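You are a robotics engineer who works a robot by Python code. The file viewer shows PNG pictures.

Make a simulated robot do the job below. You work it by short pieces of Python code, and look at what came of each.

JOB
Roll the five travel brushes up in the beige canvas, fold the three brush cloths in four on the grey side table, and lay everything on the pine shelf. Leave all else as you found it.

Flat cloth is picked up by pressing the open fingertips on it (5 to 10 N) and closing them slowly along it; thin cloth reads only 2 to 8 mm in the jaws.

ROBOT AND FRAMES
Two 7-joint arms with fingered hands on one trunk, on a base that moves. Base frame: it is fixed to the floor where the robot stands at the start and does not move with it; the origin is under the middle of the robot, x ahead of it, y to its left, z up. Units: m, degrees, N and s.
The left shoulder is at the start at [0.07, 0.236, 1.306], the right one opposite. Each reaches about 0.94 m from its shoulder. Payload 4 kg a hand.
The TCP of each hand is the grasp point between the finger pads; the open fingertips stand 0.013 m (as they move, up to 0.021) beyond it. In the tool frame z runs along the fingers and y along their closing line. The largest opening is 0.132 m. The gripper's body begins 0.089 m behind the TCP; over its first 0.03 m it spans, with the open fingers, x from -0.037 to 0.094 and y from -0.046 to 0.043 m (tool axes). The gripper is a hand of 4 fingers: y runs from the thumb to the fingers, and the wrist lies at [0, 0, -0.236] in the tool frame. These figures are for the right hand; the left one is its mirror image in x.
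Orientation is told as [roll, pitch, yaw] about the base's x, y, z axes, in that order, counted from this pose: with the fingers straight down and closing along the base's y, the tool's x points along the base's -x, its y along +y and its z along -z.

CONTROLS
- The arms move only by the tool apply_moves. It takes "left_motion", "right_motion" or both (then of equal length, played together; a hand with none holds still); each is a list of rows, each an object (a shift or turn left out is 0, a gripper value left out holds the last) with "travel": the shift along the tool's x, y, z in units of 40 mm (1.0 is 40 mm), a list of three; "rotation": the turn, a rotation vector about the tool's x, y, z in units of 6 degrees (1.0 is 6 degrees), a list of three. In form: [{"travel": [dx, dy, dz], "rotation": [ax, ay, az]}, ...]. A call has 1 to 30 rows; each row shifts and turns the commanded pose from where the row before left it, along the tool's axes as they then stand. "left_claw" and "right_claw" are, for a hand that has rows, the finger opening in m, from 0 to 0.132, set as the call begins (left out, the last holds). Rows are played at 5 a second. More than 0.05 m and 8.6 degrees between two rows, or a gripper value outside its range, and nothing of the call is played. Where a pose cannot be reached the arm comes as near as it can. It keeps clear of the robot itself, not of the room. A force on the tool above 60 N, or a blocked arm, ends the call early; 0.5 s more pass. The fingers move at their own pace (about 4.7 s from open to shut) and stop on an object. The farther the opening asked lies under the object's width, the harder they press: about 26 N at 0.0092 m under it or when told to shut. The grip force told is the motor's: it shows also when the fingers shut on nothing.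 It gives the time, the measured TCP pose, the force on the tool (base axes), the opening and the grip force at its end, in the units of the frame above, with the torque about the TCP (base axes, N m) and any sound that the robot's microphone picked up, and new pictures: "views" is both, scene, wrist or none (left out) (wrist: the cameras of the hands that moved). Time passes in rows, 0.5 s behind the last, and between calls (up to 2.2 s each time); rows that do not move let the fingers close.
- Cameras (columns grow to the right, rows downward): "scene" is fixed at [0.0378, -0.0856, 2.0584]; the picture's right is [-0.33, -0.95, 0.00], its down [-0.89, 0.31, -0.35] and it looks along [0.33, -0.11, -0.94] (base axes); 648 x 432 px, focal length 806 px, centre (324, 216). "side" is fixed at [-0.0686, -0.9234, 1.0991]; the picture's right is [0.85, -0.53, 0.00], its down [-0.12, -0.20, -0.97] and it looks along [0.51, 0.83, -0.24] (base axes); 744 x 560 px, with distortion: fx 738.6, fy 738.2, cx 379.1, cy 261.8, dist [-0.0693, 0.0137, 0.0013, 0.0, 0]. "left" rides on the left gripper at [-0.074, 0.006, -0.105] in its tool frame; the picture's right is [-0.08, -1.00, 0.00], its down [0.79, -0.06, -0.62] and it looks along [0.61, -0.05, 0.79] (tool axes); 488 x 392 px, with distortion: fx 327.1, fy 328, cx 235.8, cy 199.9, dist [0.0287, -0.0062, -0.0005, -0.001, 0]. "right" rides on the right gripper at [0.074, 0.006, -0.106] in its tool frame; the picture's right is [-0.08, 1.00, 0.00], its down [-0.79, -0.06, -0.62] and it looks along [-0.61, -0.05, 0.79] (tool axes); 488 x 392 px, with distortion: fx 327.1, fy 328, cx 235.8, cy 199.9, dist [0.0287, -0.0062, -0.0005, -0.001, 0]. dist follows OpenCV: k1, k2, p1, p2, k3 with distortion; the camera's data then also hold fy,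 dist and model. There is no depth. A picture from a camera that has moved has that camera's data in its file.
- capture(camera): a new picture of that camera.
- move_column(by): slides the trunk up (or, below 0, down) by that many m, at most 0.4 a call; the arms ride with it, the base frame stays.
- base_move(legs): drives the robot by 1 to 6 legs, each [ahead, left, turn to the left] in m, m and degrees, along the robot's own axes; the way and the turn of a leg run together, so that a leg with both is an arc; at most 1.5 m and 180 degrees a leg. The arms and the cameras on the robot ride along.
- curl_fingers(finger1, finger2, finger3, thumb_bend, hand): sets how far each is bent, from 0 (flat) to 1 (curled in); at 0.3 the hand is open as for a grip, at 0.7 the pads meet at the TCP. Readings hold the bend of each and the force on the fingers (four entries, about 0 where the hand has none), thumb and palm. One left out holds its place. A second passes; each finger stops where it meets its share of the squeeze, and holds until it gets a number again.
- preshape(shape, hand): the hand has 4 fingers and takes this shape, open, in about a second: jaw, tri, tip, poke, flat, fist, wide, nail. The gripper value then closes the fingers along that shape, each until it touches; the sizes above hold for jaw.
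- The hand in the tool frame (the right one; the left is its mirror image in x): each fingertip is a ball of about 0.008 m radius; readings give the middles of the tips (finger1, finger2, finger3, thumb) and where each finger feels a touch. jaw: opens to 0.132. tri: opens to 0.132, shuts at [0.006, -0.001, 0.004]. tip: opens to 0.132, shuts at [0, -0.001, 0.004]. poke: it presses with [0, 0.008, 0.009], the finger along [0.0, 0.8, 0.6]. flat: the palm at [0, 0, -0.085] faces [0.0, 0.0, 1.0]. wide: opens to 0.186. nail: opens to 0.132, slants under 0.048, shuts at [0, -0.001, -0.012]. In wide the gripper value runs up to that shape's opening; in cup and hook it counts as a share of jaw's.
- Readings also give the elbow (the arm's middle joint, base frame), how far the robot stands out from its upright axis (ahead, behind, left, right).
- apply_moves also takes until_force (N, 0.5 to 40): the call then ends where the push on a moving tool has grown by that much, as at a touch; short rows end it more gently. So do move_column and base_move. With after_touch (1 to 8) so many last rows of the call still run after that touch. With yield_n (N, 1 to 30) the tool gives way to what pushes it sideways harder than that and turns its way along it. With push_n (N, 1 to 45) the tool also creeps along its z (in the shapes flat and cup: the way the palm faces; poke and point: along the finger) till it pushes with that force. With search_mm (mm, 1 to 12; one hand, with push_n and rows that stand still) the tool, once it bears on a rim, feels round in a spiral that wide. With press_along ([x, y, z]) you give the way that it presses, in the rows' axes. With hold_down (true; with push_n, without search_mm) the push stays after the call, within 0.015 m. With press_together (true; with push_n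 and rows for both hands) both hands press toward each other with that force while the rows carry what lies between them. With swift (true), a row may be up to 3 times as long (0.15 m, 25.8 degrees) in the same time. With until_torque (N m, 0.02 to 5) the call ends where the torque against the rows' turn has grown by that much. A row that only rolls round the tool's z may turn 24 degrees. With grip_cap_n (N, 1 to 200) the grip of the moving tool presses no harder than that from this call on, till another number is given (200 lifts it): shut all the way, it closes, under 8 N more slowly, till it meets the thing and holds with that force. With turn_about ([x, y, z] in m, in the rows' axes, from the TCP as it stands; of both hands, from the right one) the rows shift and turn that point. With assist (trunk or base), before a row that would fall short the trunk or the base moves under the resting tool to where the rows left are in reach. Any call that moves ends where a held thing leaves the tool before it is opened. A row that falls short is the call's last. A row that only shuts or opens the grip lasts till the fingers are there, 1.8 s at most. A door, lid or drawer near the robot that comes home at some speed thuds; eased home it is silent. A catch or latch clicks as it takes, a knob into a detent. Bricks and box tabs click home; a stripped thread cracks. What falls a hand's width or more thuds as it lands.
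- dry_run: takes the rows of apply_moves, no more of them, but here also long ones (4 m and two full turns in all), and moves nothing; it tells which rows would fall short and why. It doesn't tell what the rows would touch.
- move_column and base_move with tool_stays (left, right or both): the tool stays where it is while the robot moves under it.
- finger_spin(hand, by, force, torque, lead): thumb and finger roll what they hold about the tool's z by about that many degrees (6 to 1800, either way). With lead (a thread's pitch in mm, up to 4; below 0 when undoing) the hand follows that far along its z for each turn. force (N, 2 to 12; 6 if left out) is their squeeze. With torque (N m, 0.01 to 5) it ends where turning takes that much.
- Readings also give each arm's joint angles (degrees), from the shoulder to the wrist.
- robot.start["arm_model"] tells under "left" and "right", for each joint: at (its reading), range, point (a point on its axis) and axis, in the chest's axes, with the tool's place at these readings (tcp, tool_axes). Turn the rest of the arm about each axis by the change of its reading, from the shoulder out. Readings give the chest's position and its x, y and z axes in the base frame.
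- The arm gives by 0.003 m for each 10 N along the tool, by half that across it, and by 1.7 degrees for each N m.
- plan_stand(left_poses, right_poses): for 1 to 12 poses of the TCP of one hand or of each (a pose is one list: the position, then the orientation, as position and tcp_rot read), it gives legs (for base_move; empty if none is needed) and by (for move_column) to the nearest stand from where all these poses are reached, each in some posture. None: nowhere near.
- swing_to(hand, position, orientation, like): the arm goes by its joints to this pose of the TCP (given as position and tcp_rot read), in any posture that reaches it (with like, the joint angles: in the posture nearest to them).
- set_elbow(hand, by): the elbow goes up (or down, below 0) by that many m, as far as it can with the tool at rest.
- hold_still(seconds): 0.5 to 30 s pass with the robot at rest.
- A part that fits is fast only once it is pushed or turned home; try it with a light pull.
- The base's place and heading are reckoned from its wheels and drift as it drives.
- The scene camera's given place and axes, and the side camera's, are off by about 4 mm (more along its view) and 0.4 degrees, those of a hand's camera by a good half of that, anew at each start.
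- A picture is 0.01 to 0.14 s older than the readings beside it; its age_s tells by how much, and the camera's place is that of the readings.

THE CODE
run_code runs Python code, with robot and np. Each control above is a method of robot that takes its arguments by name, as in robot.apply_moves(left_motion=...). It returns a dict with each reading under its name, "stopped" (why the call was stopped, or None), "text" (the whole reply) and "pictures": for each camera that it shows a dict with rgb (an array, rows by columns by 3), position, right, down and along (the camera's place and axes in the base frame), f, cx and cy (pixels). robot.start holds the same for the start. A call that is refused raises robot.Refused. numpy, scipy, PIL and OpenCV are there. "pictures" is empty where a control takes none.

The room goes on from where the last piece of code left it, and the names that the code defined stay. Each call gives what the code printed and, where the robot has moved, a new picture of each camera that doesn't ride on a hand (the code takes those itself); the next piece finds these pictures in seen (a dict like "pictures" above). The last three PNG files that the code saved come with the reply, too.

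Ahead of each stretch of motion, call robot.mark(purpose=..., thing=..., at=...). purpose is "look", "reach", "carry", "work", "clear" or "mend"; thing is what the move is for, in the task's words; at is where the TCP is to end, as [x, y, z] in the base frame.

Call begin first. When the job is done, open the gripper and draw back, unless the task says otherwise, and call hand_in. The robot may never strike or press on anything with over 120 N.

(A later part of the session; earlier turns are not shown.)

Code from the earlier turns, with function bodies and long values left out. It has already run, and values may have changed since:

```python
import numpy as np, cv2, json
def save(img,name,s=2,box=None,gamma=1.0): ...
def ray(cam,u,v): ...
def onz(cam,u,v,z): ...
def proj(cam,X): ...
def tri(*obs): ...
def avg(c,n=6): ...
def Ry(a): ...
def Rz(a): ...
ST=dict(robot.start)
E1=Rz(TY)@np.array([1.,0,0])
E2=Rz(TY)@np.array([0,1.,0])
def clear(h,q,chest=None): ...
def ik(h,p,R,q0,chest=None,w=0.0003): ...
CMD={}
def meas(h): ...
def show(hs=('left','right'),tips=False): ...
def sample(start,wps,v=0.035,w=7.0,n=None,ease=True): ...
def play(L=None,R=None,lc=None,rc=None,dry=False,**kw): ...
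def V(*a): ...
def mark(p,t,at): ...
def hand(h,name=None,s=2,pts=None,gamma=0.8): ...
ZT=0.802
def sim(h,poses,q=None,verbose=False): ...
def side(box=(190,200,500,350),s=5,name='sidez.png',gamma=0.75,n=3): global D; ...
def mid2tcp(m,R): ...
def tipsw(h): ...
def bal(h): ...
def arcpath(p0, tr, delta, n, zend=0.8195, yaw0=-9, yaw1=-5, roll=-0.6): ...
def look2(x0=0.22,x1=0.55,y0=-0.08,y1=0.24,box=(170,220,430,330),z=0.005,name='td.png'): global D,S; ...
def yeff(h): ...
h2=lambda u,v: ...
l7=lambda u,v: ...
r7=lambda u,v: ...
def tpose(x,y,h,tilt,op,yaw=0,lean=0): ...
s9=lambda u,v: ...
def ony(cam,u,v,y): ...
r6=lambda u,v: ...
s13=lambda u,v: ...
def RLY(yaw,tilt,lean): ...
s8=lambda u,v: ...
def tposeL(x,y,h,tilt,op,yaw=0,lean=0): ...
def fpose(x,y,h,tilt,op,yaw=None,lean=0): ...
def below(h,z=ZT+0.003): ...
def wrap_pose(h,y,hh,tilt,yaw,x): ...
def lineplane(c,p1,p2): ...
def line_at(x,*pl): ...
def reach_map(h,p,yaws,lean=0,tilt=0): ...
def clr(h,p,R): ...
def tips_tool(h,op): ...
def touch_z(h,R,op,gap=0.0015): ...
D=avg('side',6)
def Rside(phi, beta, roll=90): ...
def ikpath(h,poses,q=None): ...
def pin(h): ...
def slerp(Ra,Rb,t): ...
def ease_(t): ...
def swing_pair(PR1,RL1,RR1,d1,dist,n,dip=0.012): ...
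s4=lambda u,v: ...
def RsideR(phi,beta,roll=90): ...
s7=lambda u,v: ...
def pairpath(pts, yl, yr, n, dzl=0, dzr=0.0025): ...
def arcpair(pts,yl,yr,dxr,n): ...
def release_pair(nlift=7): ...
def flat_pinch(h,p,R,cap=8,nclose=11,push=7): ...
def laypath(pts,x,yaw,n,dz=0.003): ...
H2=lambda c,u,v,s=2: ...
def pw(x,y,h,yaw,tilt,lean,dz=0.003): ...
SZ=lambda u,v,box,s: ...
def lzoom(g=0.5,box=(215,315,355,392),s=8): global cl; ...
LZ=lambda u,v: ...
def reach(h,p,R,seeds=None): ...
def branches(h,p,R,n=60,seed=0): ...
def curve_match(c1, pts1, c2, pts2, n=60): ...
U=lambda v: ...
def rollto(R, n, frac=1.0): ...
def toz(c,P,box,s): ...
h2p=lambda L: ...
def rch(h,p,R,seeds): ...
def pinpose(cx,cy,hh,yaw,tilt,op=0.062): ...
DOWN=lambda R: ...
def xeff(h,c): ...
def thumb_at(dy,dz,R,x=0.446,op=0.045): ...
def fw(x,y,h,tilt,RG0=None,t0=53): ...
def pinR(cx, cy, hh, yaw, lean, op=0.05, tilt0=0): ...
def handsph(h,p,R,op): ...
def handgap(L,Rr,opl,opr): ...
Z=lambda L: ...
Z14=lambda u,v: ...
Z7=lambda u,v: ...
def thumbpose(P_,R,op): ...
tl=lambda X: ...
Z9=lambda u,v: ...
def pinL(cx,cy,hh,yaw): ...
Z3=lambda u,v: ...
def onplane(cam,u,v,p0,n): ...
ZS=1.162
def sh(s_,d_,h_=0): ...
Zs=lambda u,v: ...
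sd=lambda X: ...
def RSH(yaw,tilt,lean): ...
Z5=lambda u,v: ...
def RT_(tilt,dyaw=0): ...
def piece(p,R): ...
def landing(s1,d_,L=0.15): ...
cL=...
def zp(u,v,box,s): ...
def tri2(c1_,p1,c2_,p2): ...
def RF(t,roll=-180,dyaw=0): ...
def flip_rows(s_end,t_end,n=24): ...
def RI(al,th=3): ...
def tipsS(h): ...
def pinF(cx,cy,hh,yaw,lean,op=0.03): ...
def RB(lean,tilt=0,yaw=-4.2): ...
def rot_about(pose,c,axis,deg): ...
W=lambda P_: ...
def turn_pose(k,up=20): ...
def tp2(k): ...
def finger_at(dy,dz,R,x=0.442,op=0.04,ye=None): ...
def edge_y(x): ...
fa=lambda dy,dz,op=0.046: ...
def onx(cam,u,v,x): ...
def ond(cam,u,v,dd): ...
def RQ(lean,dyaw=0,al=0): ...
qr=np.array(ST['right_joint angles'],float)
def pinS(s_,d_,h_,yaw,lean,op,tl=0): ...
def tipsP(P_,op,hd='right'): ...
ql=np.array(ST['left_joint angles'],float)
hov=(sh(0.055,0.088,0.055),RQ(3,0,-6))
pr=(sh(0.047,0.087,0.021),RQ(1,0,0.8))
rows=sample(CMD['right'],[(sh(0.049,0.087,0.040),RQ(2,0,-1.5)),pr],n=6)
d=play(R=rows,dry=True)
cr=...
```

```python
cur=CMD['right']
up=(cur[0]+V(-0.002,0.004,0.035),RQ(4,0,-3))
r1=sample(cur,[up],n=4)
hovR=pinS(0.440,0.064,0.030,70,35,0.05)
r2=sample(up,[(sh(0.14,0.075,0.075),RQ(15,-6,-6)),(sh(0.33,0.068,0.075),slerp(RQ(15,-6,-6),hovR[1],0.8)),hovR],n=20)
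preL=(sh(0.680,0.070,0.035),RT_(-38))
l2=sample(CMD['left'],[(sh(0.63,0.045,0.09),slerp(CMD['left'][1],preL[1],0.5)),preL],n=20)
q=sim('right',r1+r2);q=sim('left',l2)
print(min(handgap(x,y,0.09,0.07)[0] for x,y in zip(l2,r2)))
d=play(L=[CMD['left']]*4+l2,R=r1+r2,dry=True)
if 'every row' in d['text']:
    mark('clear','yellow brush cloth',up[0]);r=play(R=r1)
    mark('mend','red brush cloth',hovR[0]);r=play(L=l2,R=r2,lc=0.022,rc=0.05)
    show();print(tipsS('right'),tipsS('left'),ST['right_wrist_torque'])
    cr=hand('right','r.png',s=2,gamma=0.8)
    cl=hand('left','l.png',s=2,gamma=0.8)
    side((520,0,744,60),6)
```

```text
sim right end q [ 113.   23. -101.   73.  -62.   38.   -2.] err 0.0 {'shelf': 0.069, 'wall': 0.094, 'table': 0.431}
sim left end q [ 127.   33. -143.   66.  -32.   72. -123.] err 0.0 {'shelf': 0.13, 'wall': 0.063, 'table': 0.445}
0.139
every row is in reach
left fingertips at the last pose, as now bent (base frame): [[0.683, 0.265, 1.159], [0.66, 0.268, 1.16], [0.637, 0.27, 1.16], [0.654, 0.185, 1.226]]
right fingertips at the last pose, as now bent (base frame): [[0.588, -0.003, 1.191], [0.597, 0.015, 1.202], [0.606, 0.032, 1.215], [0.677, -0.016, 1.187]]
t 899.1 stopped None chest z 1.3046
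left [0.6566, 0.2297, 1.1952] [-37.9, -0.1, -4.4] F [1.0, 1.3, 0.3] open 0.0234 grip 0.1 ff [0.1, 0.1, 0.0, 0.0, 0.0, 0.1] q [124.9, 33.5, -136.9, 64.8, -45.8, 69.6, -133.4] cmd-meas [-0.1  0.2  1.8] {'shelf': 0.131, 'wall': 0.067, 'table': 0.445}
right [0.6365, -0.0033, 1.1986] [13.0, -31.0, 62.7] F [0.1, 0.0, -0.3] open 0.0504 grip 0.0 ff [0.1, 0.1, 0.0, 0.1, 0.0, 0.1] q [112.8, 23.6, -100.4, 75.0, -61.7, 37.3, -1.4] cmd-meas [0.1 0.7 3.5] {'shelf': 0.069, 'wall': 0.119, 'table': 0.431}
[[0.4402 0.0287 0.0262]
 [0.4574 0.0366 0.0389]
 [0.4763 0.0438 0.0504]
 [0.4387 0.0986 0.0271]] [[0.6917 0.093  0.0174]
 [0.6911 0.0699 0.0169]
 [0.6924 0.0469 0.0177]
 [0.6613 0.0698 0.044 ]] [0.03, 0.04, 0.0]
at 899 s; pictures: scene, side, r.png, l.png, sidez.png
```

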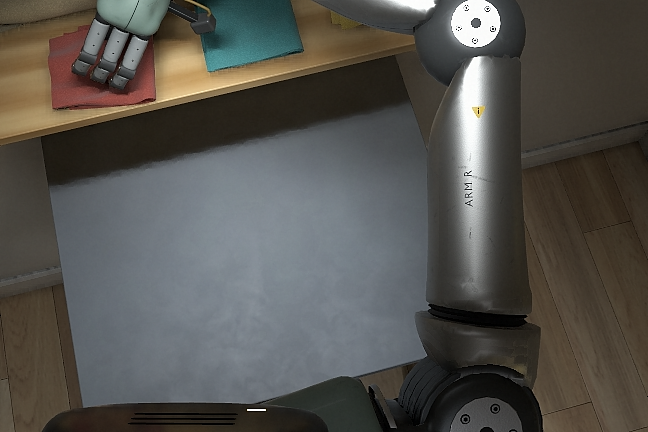

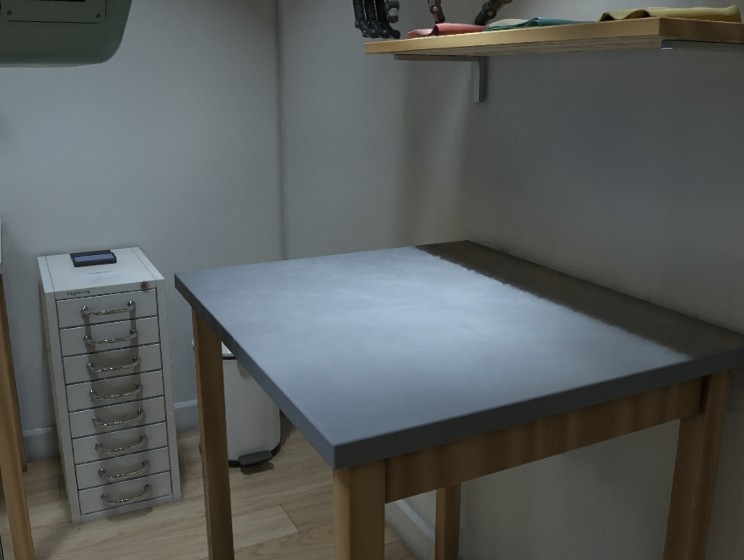

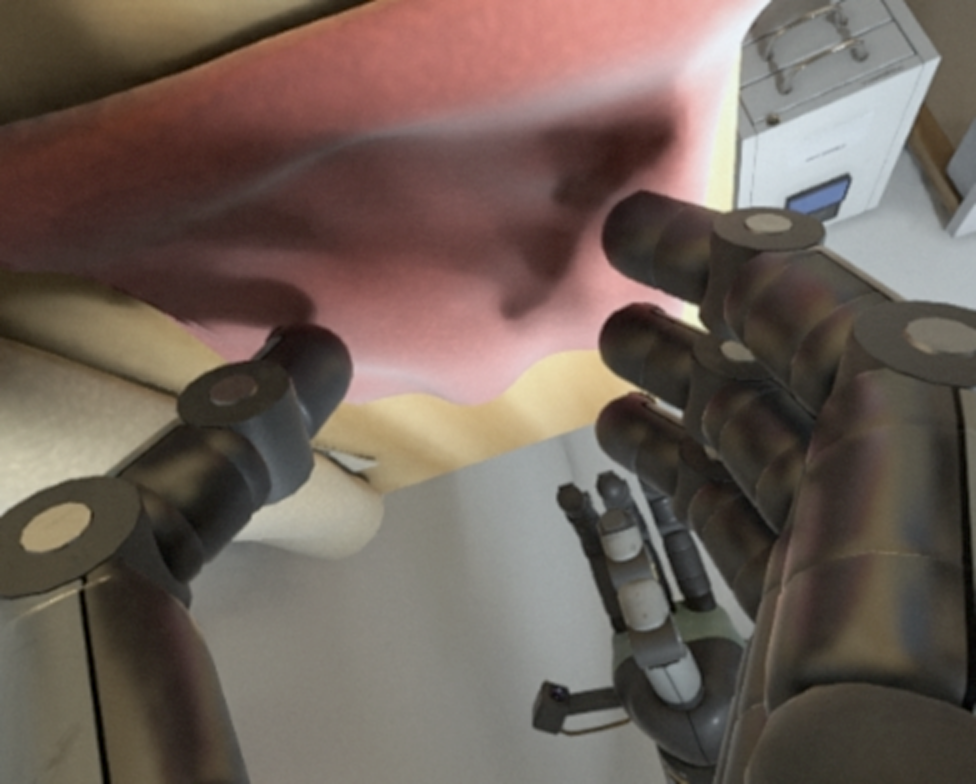

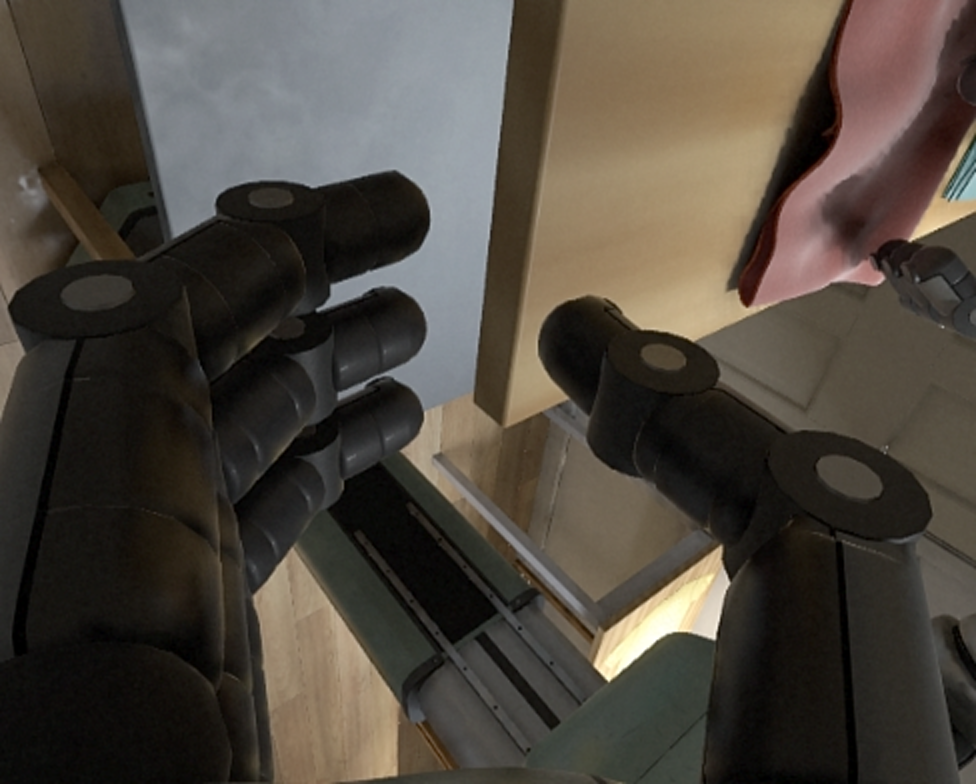

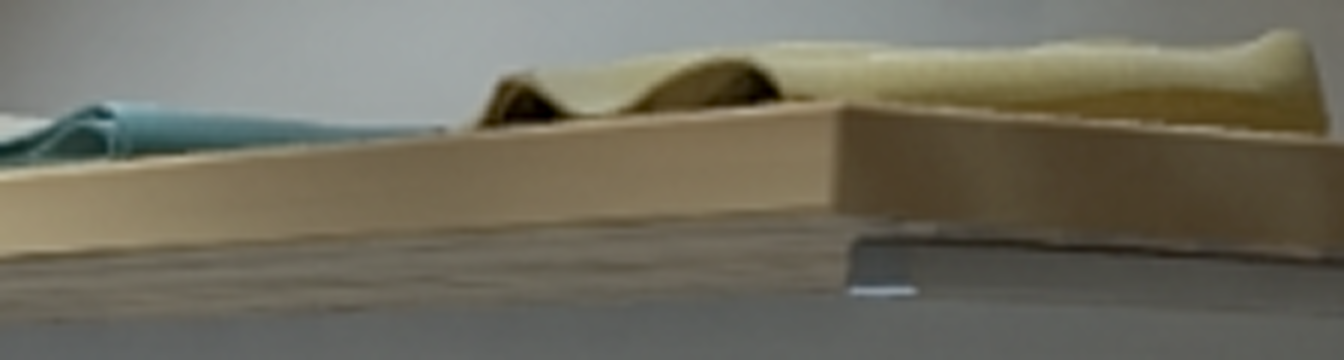

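```python
L2=lambda u,v:SZ(u,v,(0,0),2)
print('end top',[np.round(sd(onz(cl,*L2(*p),ZS)),4) for p in ((563,0),(505,425))],'bottom',[np.round(sd(onz(cl,*L2(*p),ZS-0.018)),4) for p in ((514,0),(474,402))])
print('front edge',np.round(sd(onz(cl,*L2(720,330),ZS)),4))
print('lip front',[np.round(sd(onz(cl,*L2(745,303),ZS+h_)),4) for h_ in (0.005,0.01)],'mid',np.round(sd(onz(cl,*L2(835,130),ZS+0.005)),4))
print('flap',[np.round(sd(onz(cr,*L2(*p),ZS+0.002)),4) for p in ((378,462),(360,473),(385,492),(590,426))])
a=avg('scene',6)
print('side corner',ond(D,366,43,0.0))
print(sd(cl['position']),sd(cr['position']))
```

```text
end top [array([0.6349, 0.1259, 0.    ]), array([0.6349, 0.0104, 0.    ])] bottom [array([ 0.6325,  0.1233, -0.018 ]), array([ 0.633 ,  0.0069, -0.018 ])]
front edge [0.5181 0.0077 0.    ]
lip front [array([0.5162, 0.0222, 0.005 ]), array([0.5269, 0.0278, 0.01  ])] mid [0.4987 0.0852 0.005 ]
flap [array([0.5875, 0.1547, 0.002 ]), array([0.5939, 0.1675, 0.002 ]), array([0.6373, 0.1769, 0.002 ]), array([0.6411, 0.0659, 0.002 ])]
side corner [0.6133 0.     0.0028]
[0.7485 0.1438 0.113 ] [0.331  0.0367 0.0885]
at 899 s; pictures: none, as the robot has not moved
```

```python
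save(cL['rgb'],'old.png',8,(190,80,260,140),0.8)
side((350,30,410,65),12,n=6)
save(avg('left',4)['rgb'],'l.png',8,(220,170,300,230),0.7)
print(sd(cL['position']))
print('old view',np.round(sd(onz(cL,*L2(437,208),ZS)),4),np.round(sd(onz(cL,*L2(760,122),ZS)),4))
X,e=tri((cL,*L2(437,208)),(cl,*L2(505,425)));print(np.round(sd(X),4),e)
X,e=tri((cL,*L2(437,208)),(cl,*L2(505,425)),(D,366,43));print(np.round(sd(X),4),e)
```

```text
[ 0.7426 -0.1203  0.2233]
old view [0.6414 0.0017 0.    ] [0.6435 0.1936 0.    ]
[ 0.6353  0.0063 -0.0046] [0.0038, 0.0038]
[ 6.363e-01  8.200e-03 -1.000e-04] [0.0067, 0.0025, 0.0051]
at 899 s; pictures: old.png, sidez.png, l.png
```

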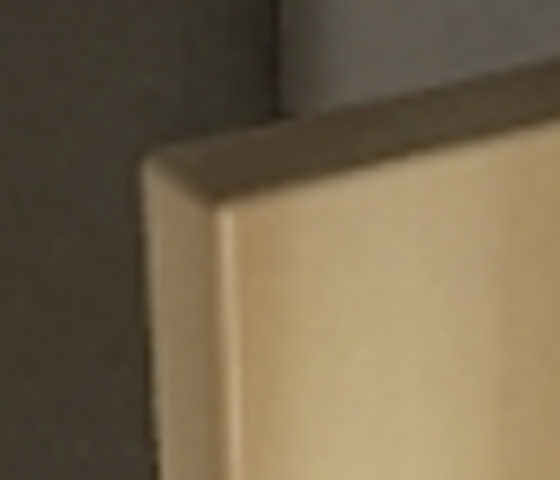

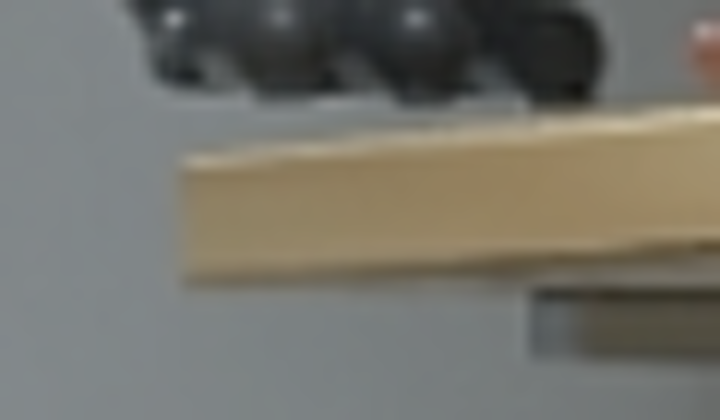

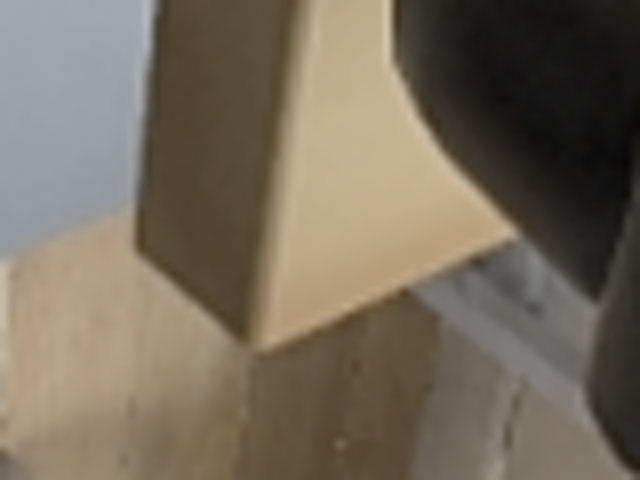

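```python
p1=pinS(0.440,0.064,0.0175,70,35,0.05,1.0)
rows=sample(CMD['right'],[p1],n=2,ease=False)+[p1]*5
mark('work','red brush cloth',sh(0.57,0.068,0.02))
r=play(R=rows,push_n=4,press_along=DOWN(p1[1]))
show(('right',));print(tipsS('right'),ST['right_wrist_torque'],ST['right_mean force'])
cr=hand('right','r.png',s=2,gamma=0.8)
cl=hand('left','l.png',s=2,gamma=0.8)
```

```text
t 900.9 stopped None chest z 1.3048
right [0.6364, -0.0034, 1.1854] [11.7, -31.6, 63.5] F [-0.7, -0.2, 4.0] open 0.0498 grip 0.0 ff [0.0, 0.0, 0.1, 0.0, 0.0, 0.1] q [111.3, 24.7, -100.0, 77.1, -60.3, 34.6, -1.2] cmd-meas [0. 0. 0.] {'shelf': 0.055, 'wall': 0.121, 'table': 0.417}
[[0.44   0.029  0.0121]
 [0.4573 0.0364 0.0251]
 [0.4761 0.0434 0.0368]
 [0.4386 0.0987 0.0146]] [-0.02, -0.09, -0.02] [-0.12, -0.43, 4.98]
at 901 s; pictures: scene, side, r.png, l.png
```

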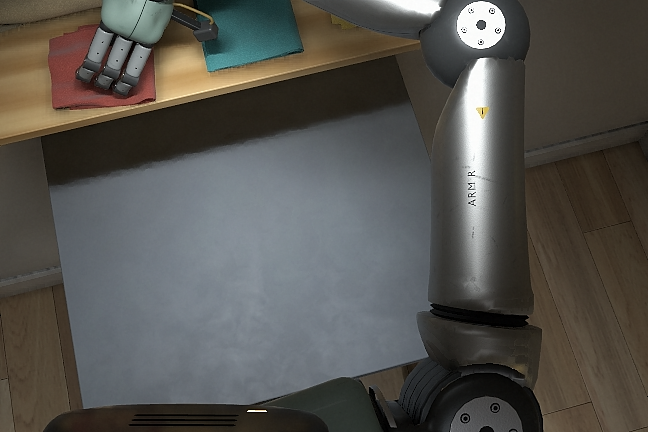

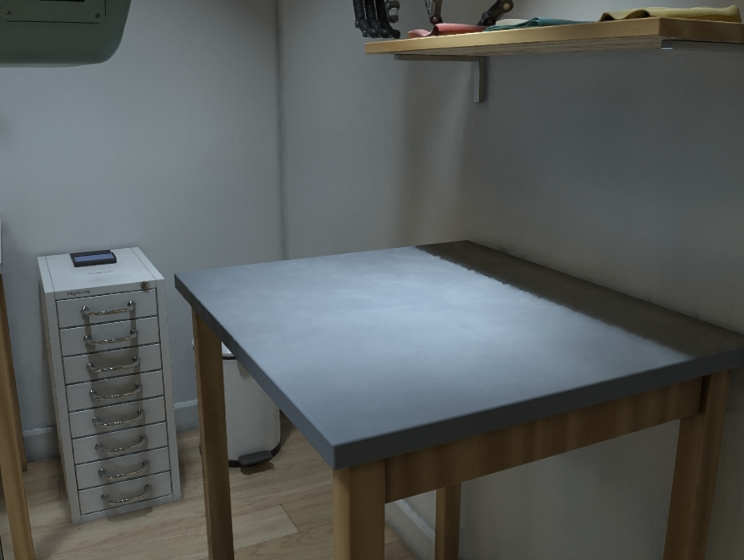

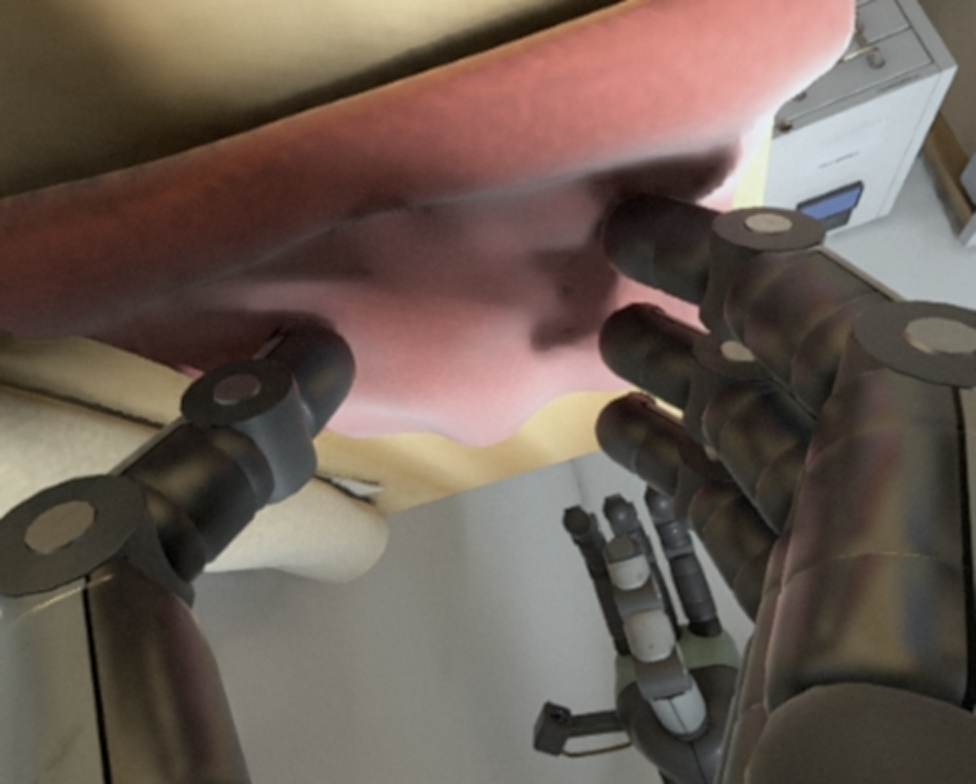

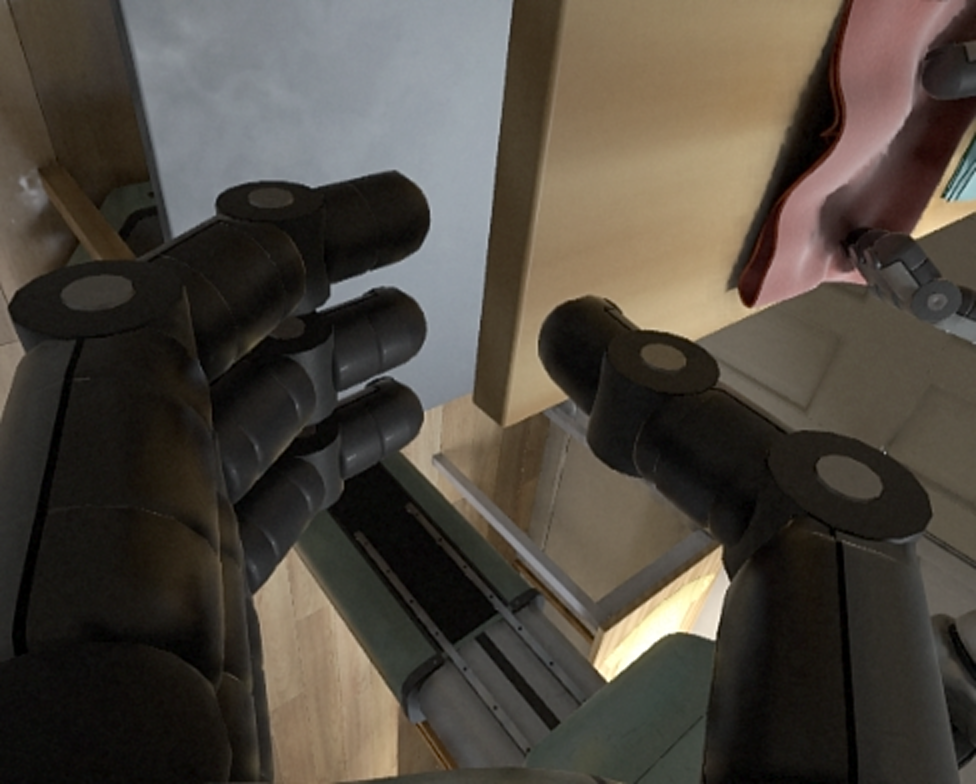

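```python
def bal(P_,deg):
    f=P_[0]+P_[1]@V(0.023,0.033,0.0055);t=P_[0]+P_[1]@V(0,-0.0345,0.004)
    return rot_about(P_,(f+t)/2,np.cross(V(0,0,1),f-t),deg)
base=bal(CMD['right'],1.6);cpin=sh(0.44,0.064)
def slideR(k,base=base):
    P_=rot_about(base,cpin,V(0,0,1),6*min(1,k*1.5));return (P_[0]+k*0.128*E2+min(1,k*1.5)*0.004*E1,P_[1])
rows=[base]*2+[slideR(k) for k in (0.03,0.09,0.16,0.23,0.29,0.32)]
d=play(R=rows+[slideR(k) for k in (0.5,0.7,0.85,1)],dry=True)
r=play(R=rows,push_n=4,press_along=DOWN(base[1]))
show(('right',));print(tipsS('right'),ST['right_wrist_torque'],ST['right_force'])
cr=hand('right','r.png',s=2,gamma=0.8)
cl=hand('left','l.png',s=2,gamma=0.8)
a=avg('scene',6);save(a['rgb'],'s.png',7,(0,5,150,135),0.7)
```

```text
every row is in reach
right fingertips at the last pose, as now bent (base frame): [[0.61, 0.117, 1.172], [0.617, 0.135, 1.184], [0.623, 0.154, 1.196], [0.681, 0.118, 1.175]]
t 902.9 stopped None chest z 1.3048
right [0.6408, 0.0371, 1.1853] [10.4, -32.2, 66.9] F [0.1, -1.3, 3.4] open 0.0501 grip 0.0 ff [0.0, 0.1, 0.0, 0.0, 0.0, 0.0] q [110.8, 19.0, -99.9, 72.8, -59.3, 34.9, -2.4] cmd-meas [0. 0. 0.] {'shelf': 0.054, 'wall': 0.119, 'table': 0.416}
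[[0.4789 0.0309 0.0112]
 [0.4965 0.0373 0.0243]
 [0.5156 0.0431 0.0362]
 [0.4808 0.1021 0.0145]] [0.01, 0.05, 0.0] [0.1, -1.3, 3.4]
at 903 s; pictures: scene, side, r.png, l.png, s.png
```

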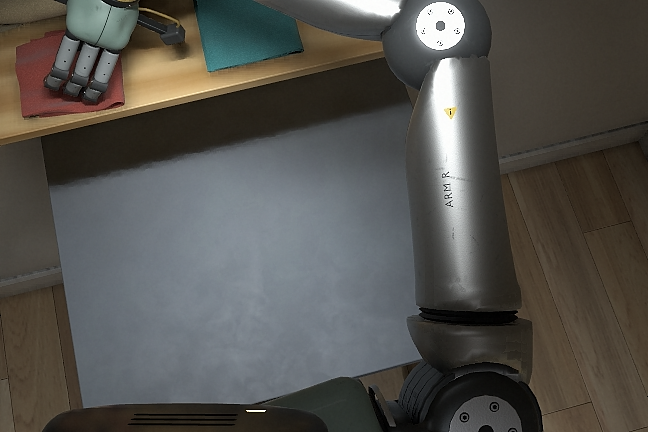

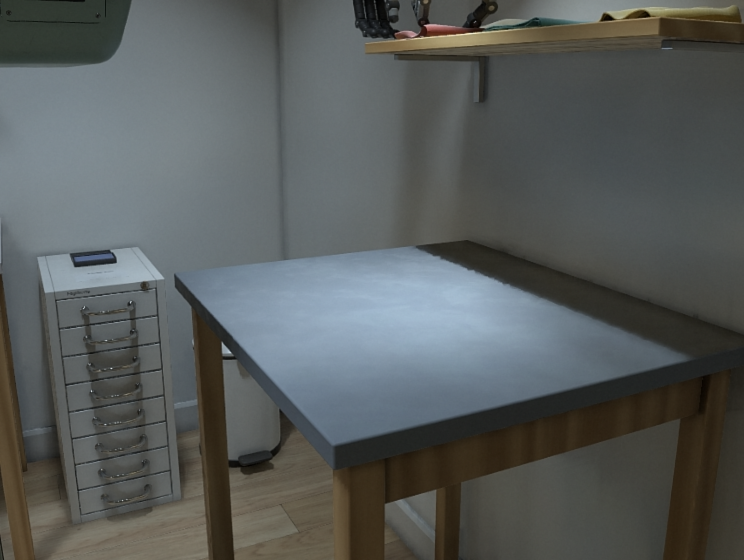

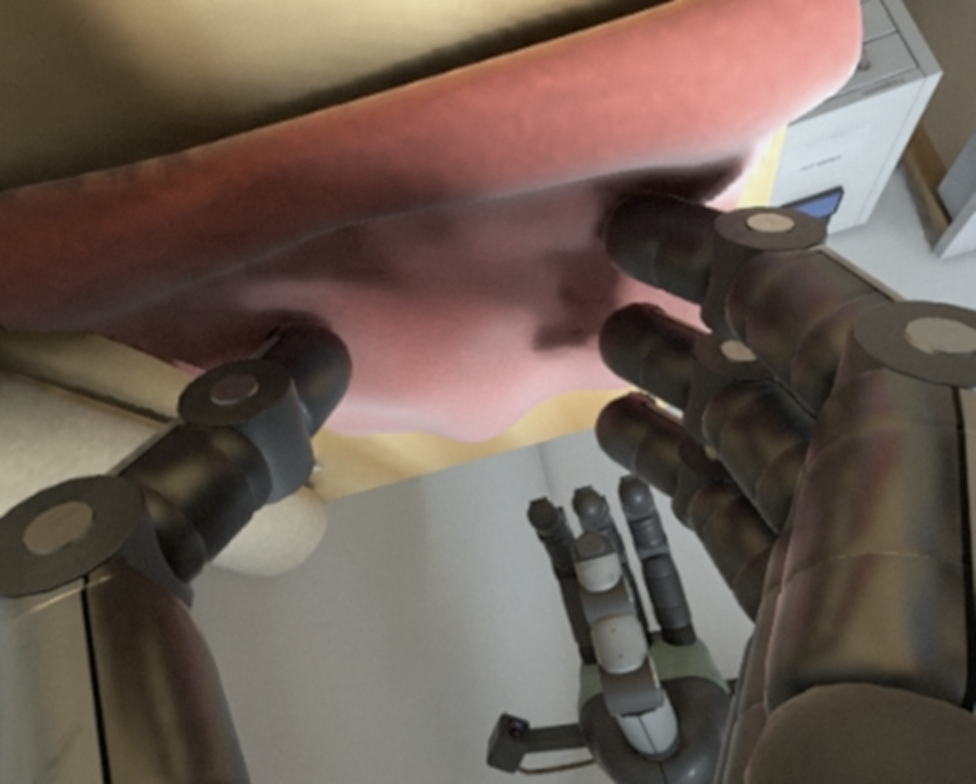

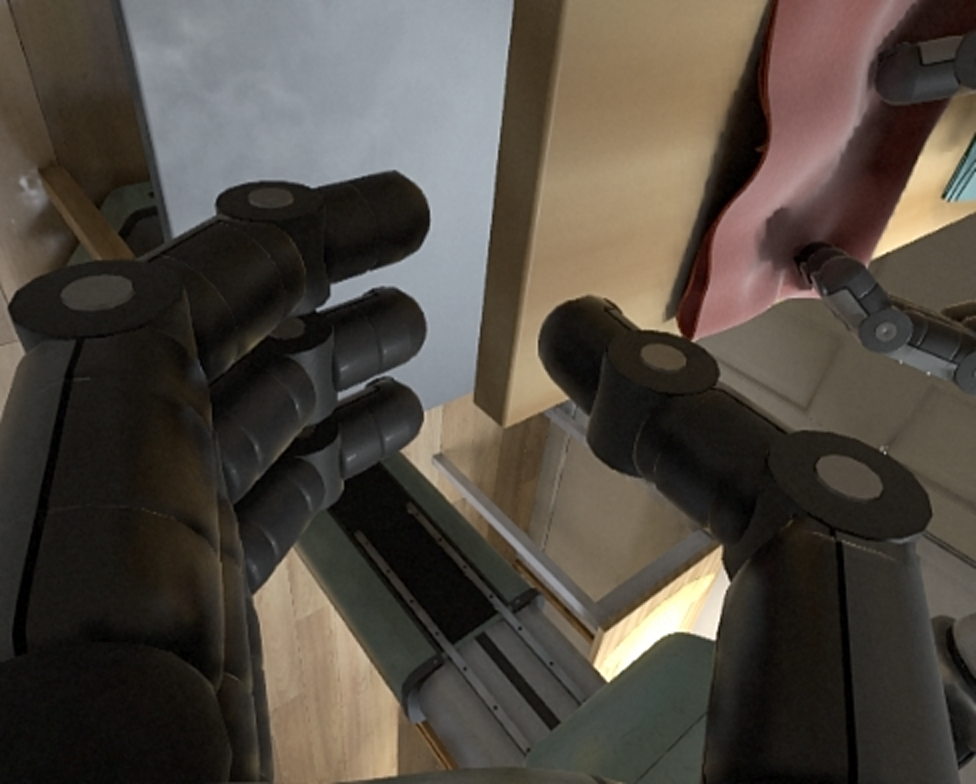

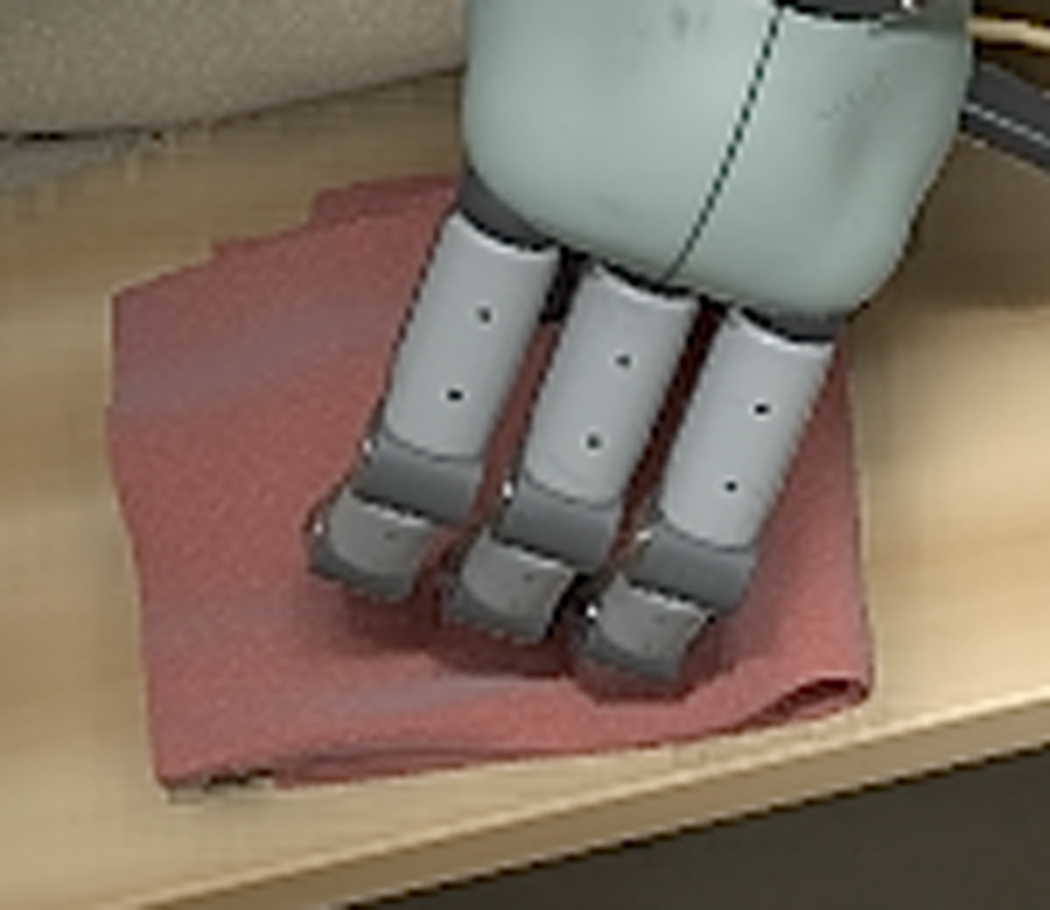

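```python
off=CMD['right'][0]-slideR(0.32)[0];off[:2]=0
rows=[(slideR(k)[0]+off,slideR(k)[1]) for k in (0.35,0.42,0.5,0.58,0.66,0.74,0.82,0.9,0.96,1.0)]
r=play(R=rows,push_n=4,press_along=DOWN(base[1]))
show(('right',));print(tipsS('right'),ST['right_wrist_torque'],ST['right_force'])
cr=hand('right','r.png',s=2,gamma=0.8)
cl=hand('left','l.png',s=2,gamma=0.6)
side((340,10,460,65),10,n=6)
```

```text
t 905.4 stopped None chest z 1.3046
right [0.6487, 0.1245, 1.1852] [10.1, -31.9, 70.5] F [0.0, -1.4, 3.5] open 0.051 grip 0.0 ff [0.1, 0.1, 0.1, 0.0, 0.0, 0.1] q [110.6, 3.6, -102.1, 57.3, -58.4, 39.5, -4.2] cmd-meas [0. 0. 0.] {'shelf': 0.054, 'wall': 0.113, 'table': 0.416}
[[0.5643 0.033  0.0111]
 [0.5824 0.0383 0.0241]
 [0.6019 0.0428 0.0359]
 [0.5703 0.1041 0.0155]] [0.02, 0.15, 0.03] [0.0, -1.4, 3.5]
at 905 s; pictures: scene, side, r.png, l.png, sidez.png
```

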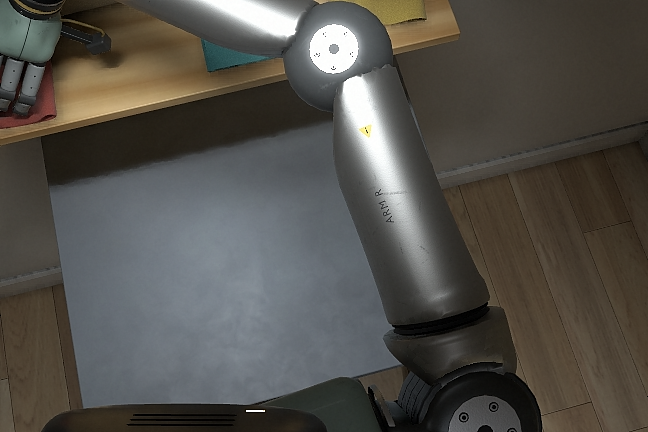

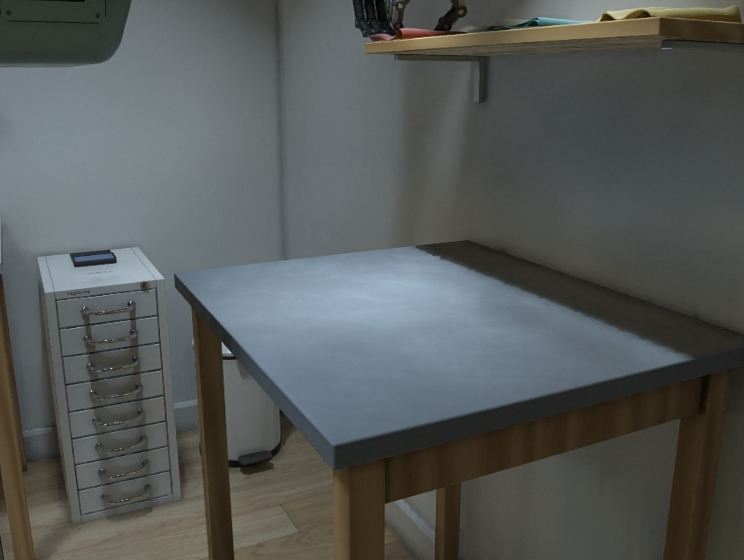

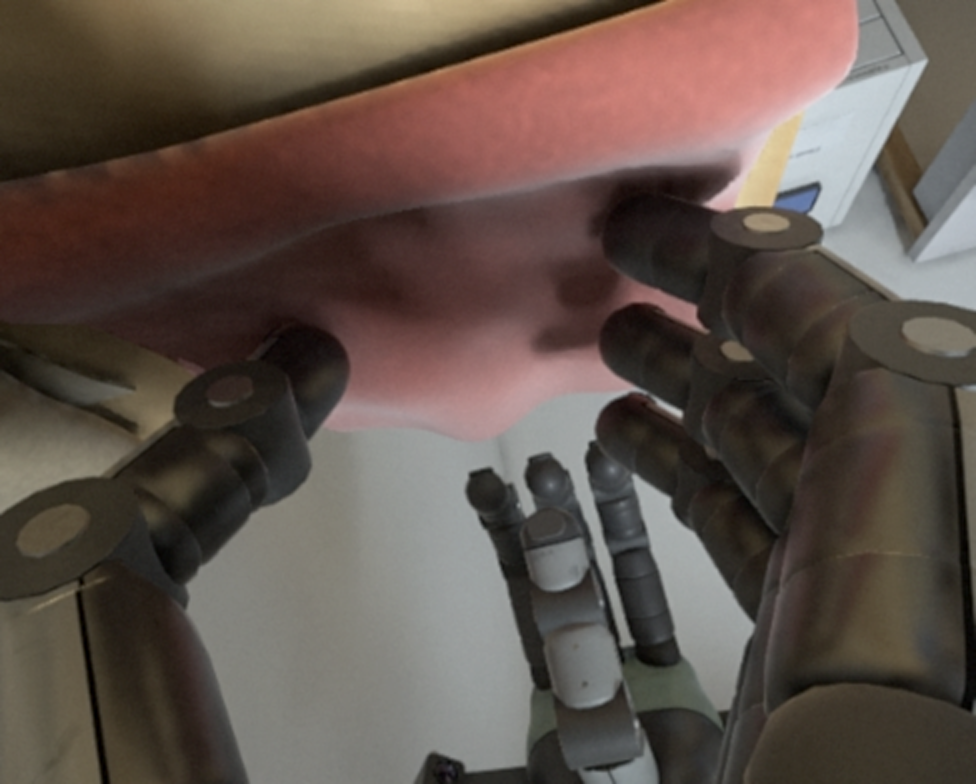

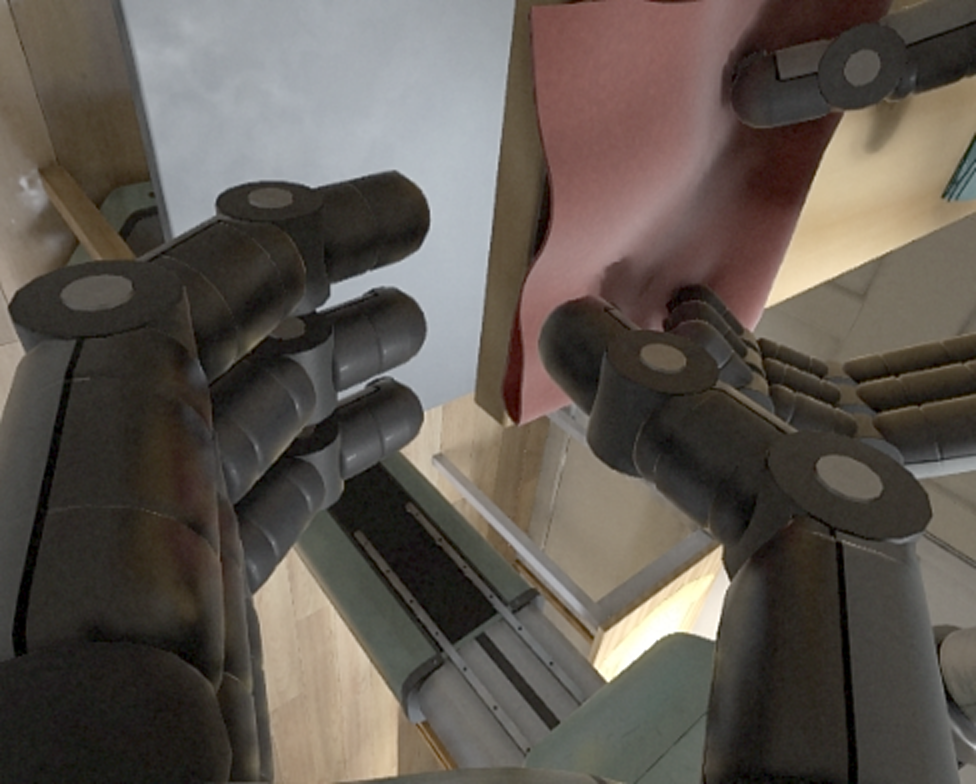

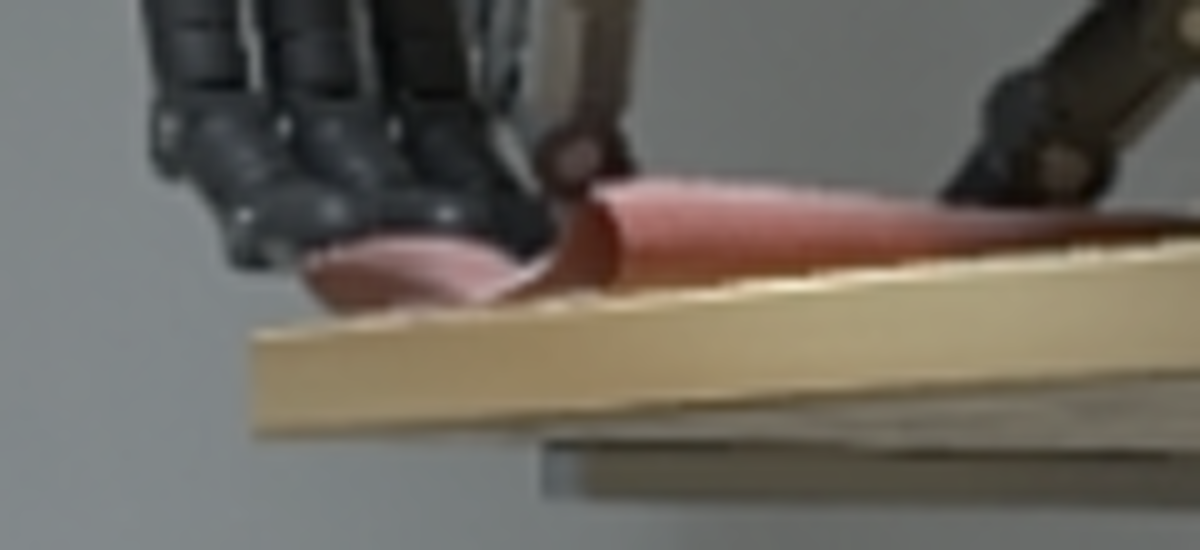

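```python
cl=avg('left',8);save(cl['rgb'],'l.png',5,(220,0,400,230),0.5)
for z0 in (0,-0.005):
    print(z0,'end',[np.round(sd(onz(cl,*L2(*p),ZS+z0))[:2],4) for p in ((563,0),(505,425))],
      'lip',[np.round(sd(onz(cl,*L2(*p),ZS+z0+h_))[:2],4) for p,h_ in (((532,8),0.003),((550,190),0.010),((523,290),0.005),((516,420),0.012))])
# the right fingertip as a reference
T=tipsw('right')+V(0,0,ZT);print(proj(cl,T[[0,3]])*2)
cr=avg('right',3);TL=tipsw('left')+V(0,0,ZT);print(proj(cr,TL)*2)
```

```text
0 end [array([0.635 , 0.1261]), array([0.635 , 0.0103])] lip [array([0.6463, 0.1254]), array([0.6409, 0.0907]), array([0.6402, 0.0625]), array([0.6429, 0.0245])]
-0.005 end [array([0.63  , 0.1253]), array([0.63  , 0.0045])] lip [array([0.6417, 0.1246]), array([0.6357, 0.0881]), array([0.6352, 0.0587]), array([0.6376, 0.0186])]
[[689.02483001 319.02300047]
 [764.37047443 100.58437287]]
[[480.93153715 477.7960435 ]
 [540.62006964 461.28102983]
 [603.17482728 448.95386595]
 [547.58417187 524.69698736]]
at 905 s; pictures: l.png
```

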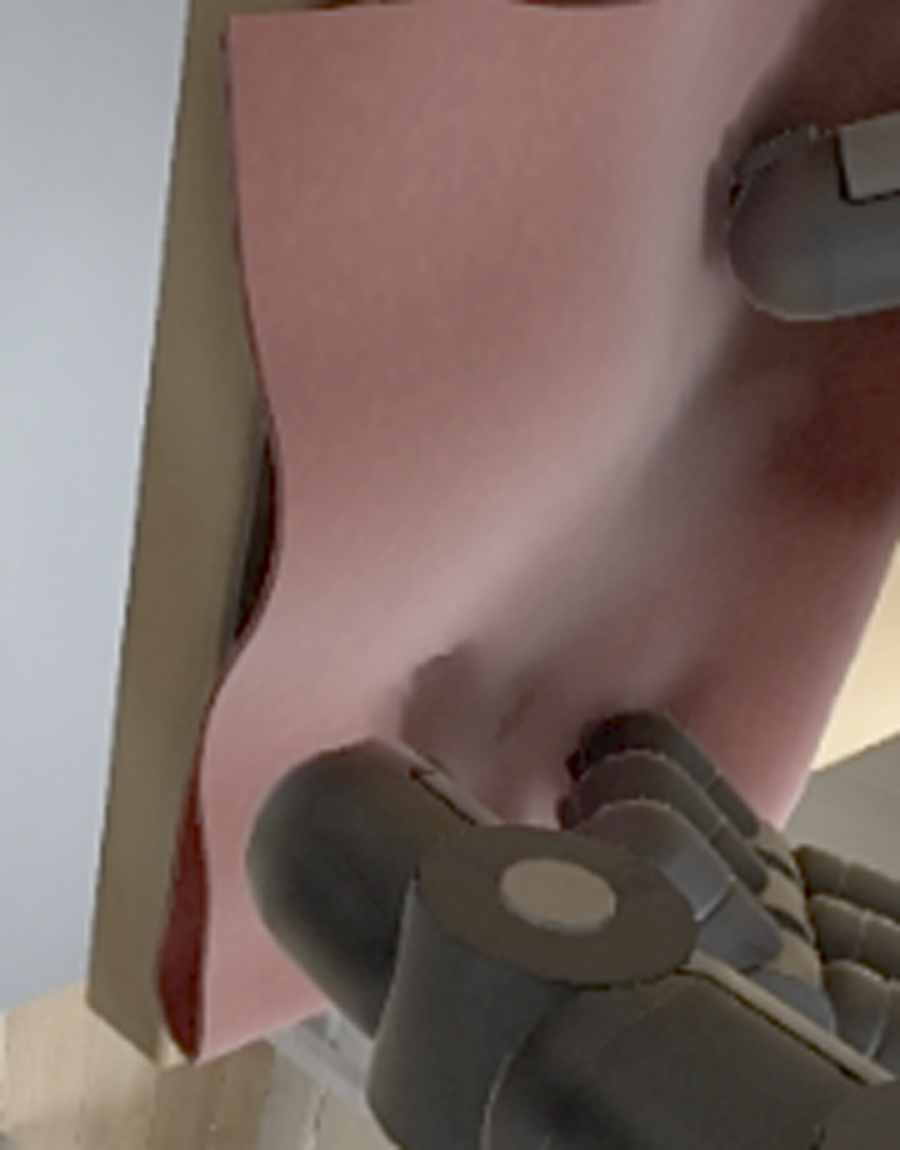

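```python
pL,RL=meas('left')
def tool_on_x(u,v,x):
    o,d=ray(cl,*L2(u,v));o=RL.T@(o-pL);d=RL.T@d;return (o+d*(x-o[0])/d[0]).round(4)
for op,dip,pip_ in ((0.0144,(297,198),(126,289)),(0.0234,(270,198),(97,293)),(0.0516,(195,196),(22,300)),(0.06,(157,197),(-5,301)),(0.088,(84,196),None)):
    Dp=tool_on_x(*dip,-0.033);tip=V(0,op/2+0.008,0.005)
    print(op,'DIP',Dp[1:],'len',round(np.hypot(*(tip-Dp)[1:]),4),'inward',round(np.degrees(np.arctan2(Dp[1]-tip[1],tip[2]-Dp[2])),1),'PIP',tool_on_x(*pip_,-0.034)[1:] if pip_ else None)
for op,dip,pip_ in ((0.0144,(641,355),(825,473)),(0.0234,(663,356),(849,478)),(0.06,(748,368),(926,507)),(0.088,(828,375),None)):
    print('thumb',op,tool_on_x(*dip,-0.0105)[1:],tool_on_x(*pip_,-0.0115)[1:] if pip_ else None)
```

```text
0.0144 DIP [ 0.0301 -0.0042] len 0.0175 inward 58.3 PIP [ 0.0425 -0.0375]
0.0234 DIP [ 0.0341 -0.005 ] len 0.0175 inward 55.2 PIP [ 0.0451 -0.0388]
0.0516 DIP [ 0.0449 -0.0066] len 0.0161 inward 43.7 PIP [ 0.0518 -0.0414]
0.06 DIP [ 0.05   -0.0082] len 0.0178 inward 42.3 PIP [ 0.0543 -0.042 ]
0.088 DIP [ 0.0597 -0.01  ] len 0.0169 inward 27.2 PIP None
thumb 0.0144 [-0.0295 -0.0079] [-0.0499 -0.0372]
thumb 0.0234 [-0.0335 -0.0078] [-0.053  -0.0379]
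thumb 0.06 [-0.0483 -0.0099] [-0.0615 -0.0428]
thumb 0.088 [-0.0624 -0.0105] None
at 905 s; pictures: none, as the robot has not moved
```

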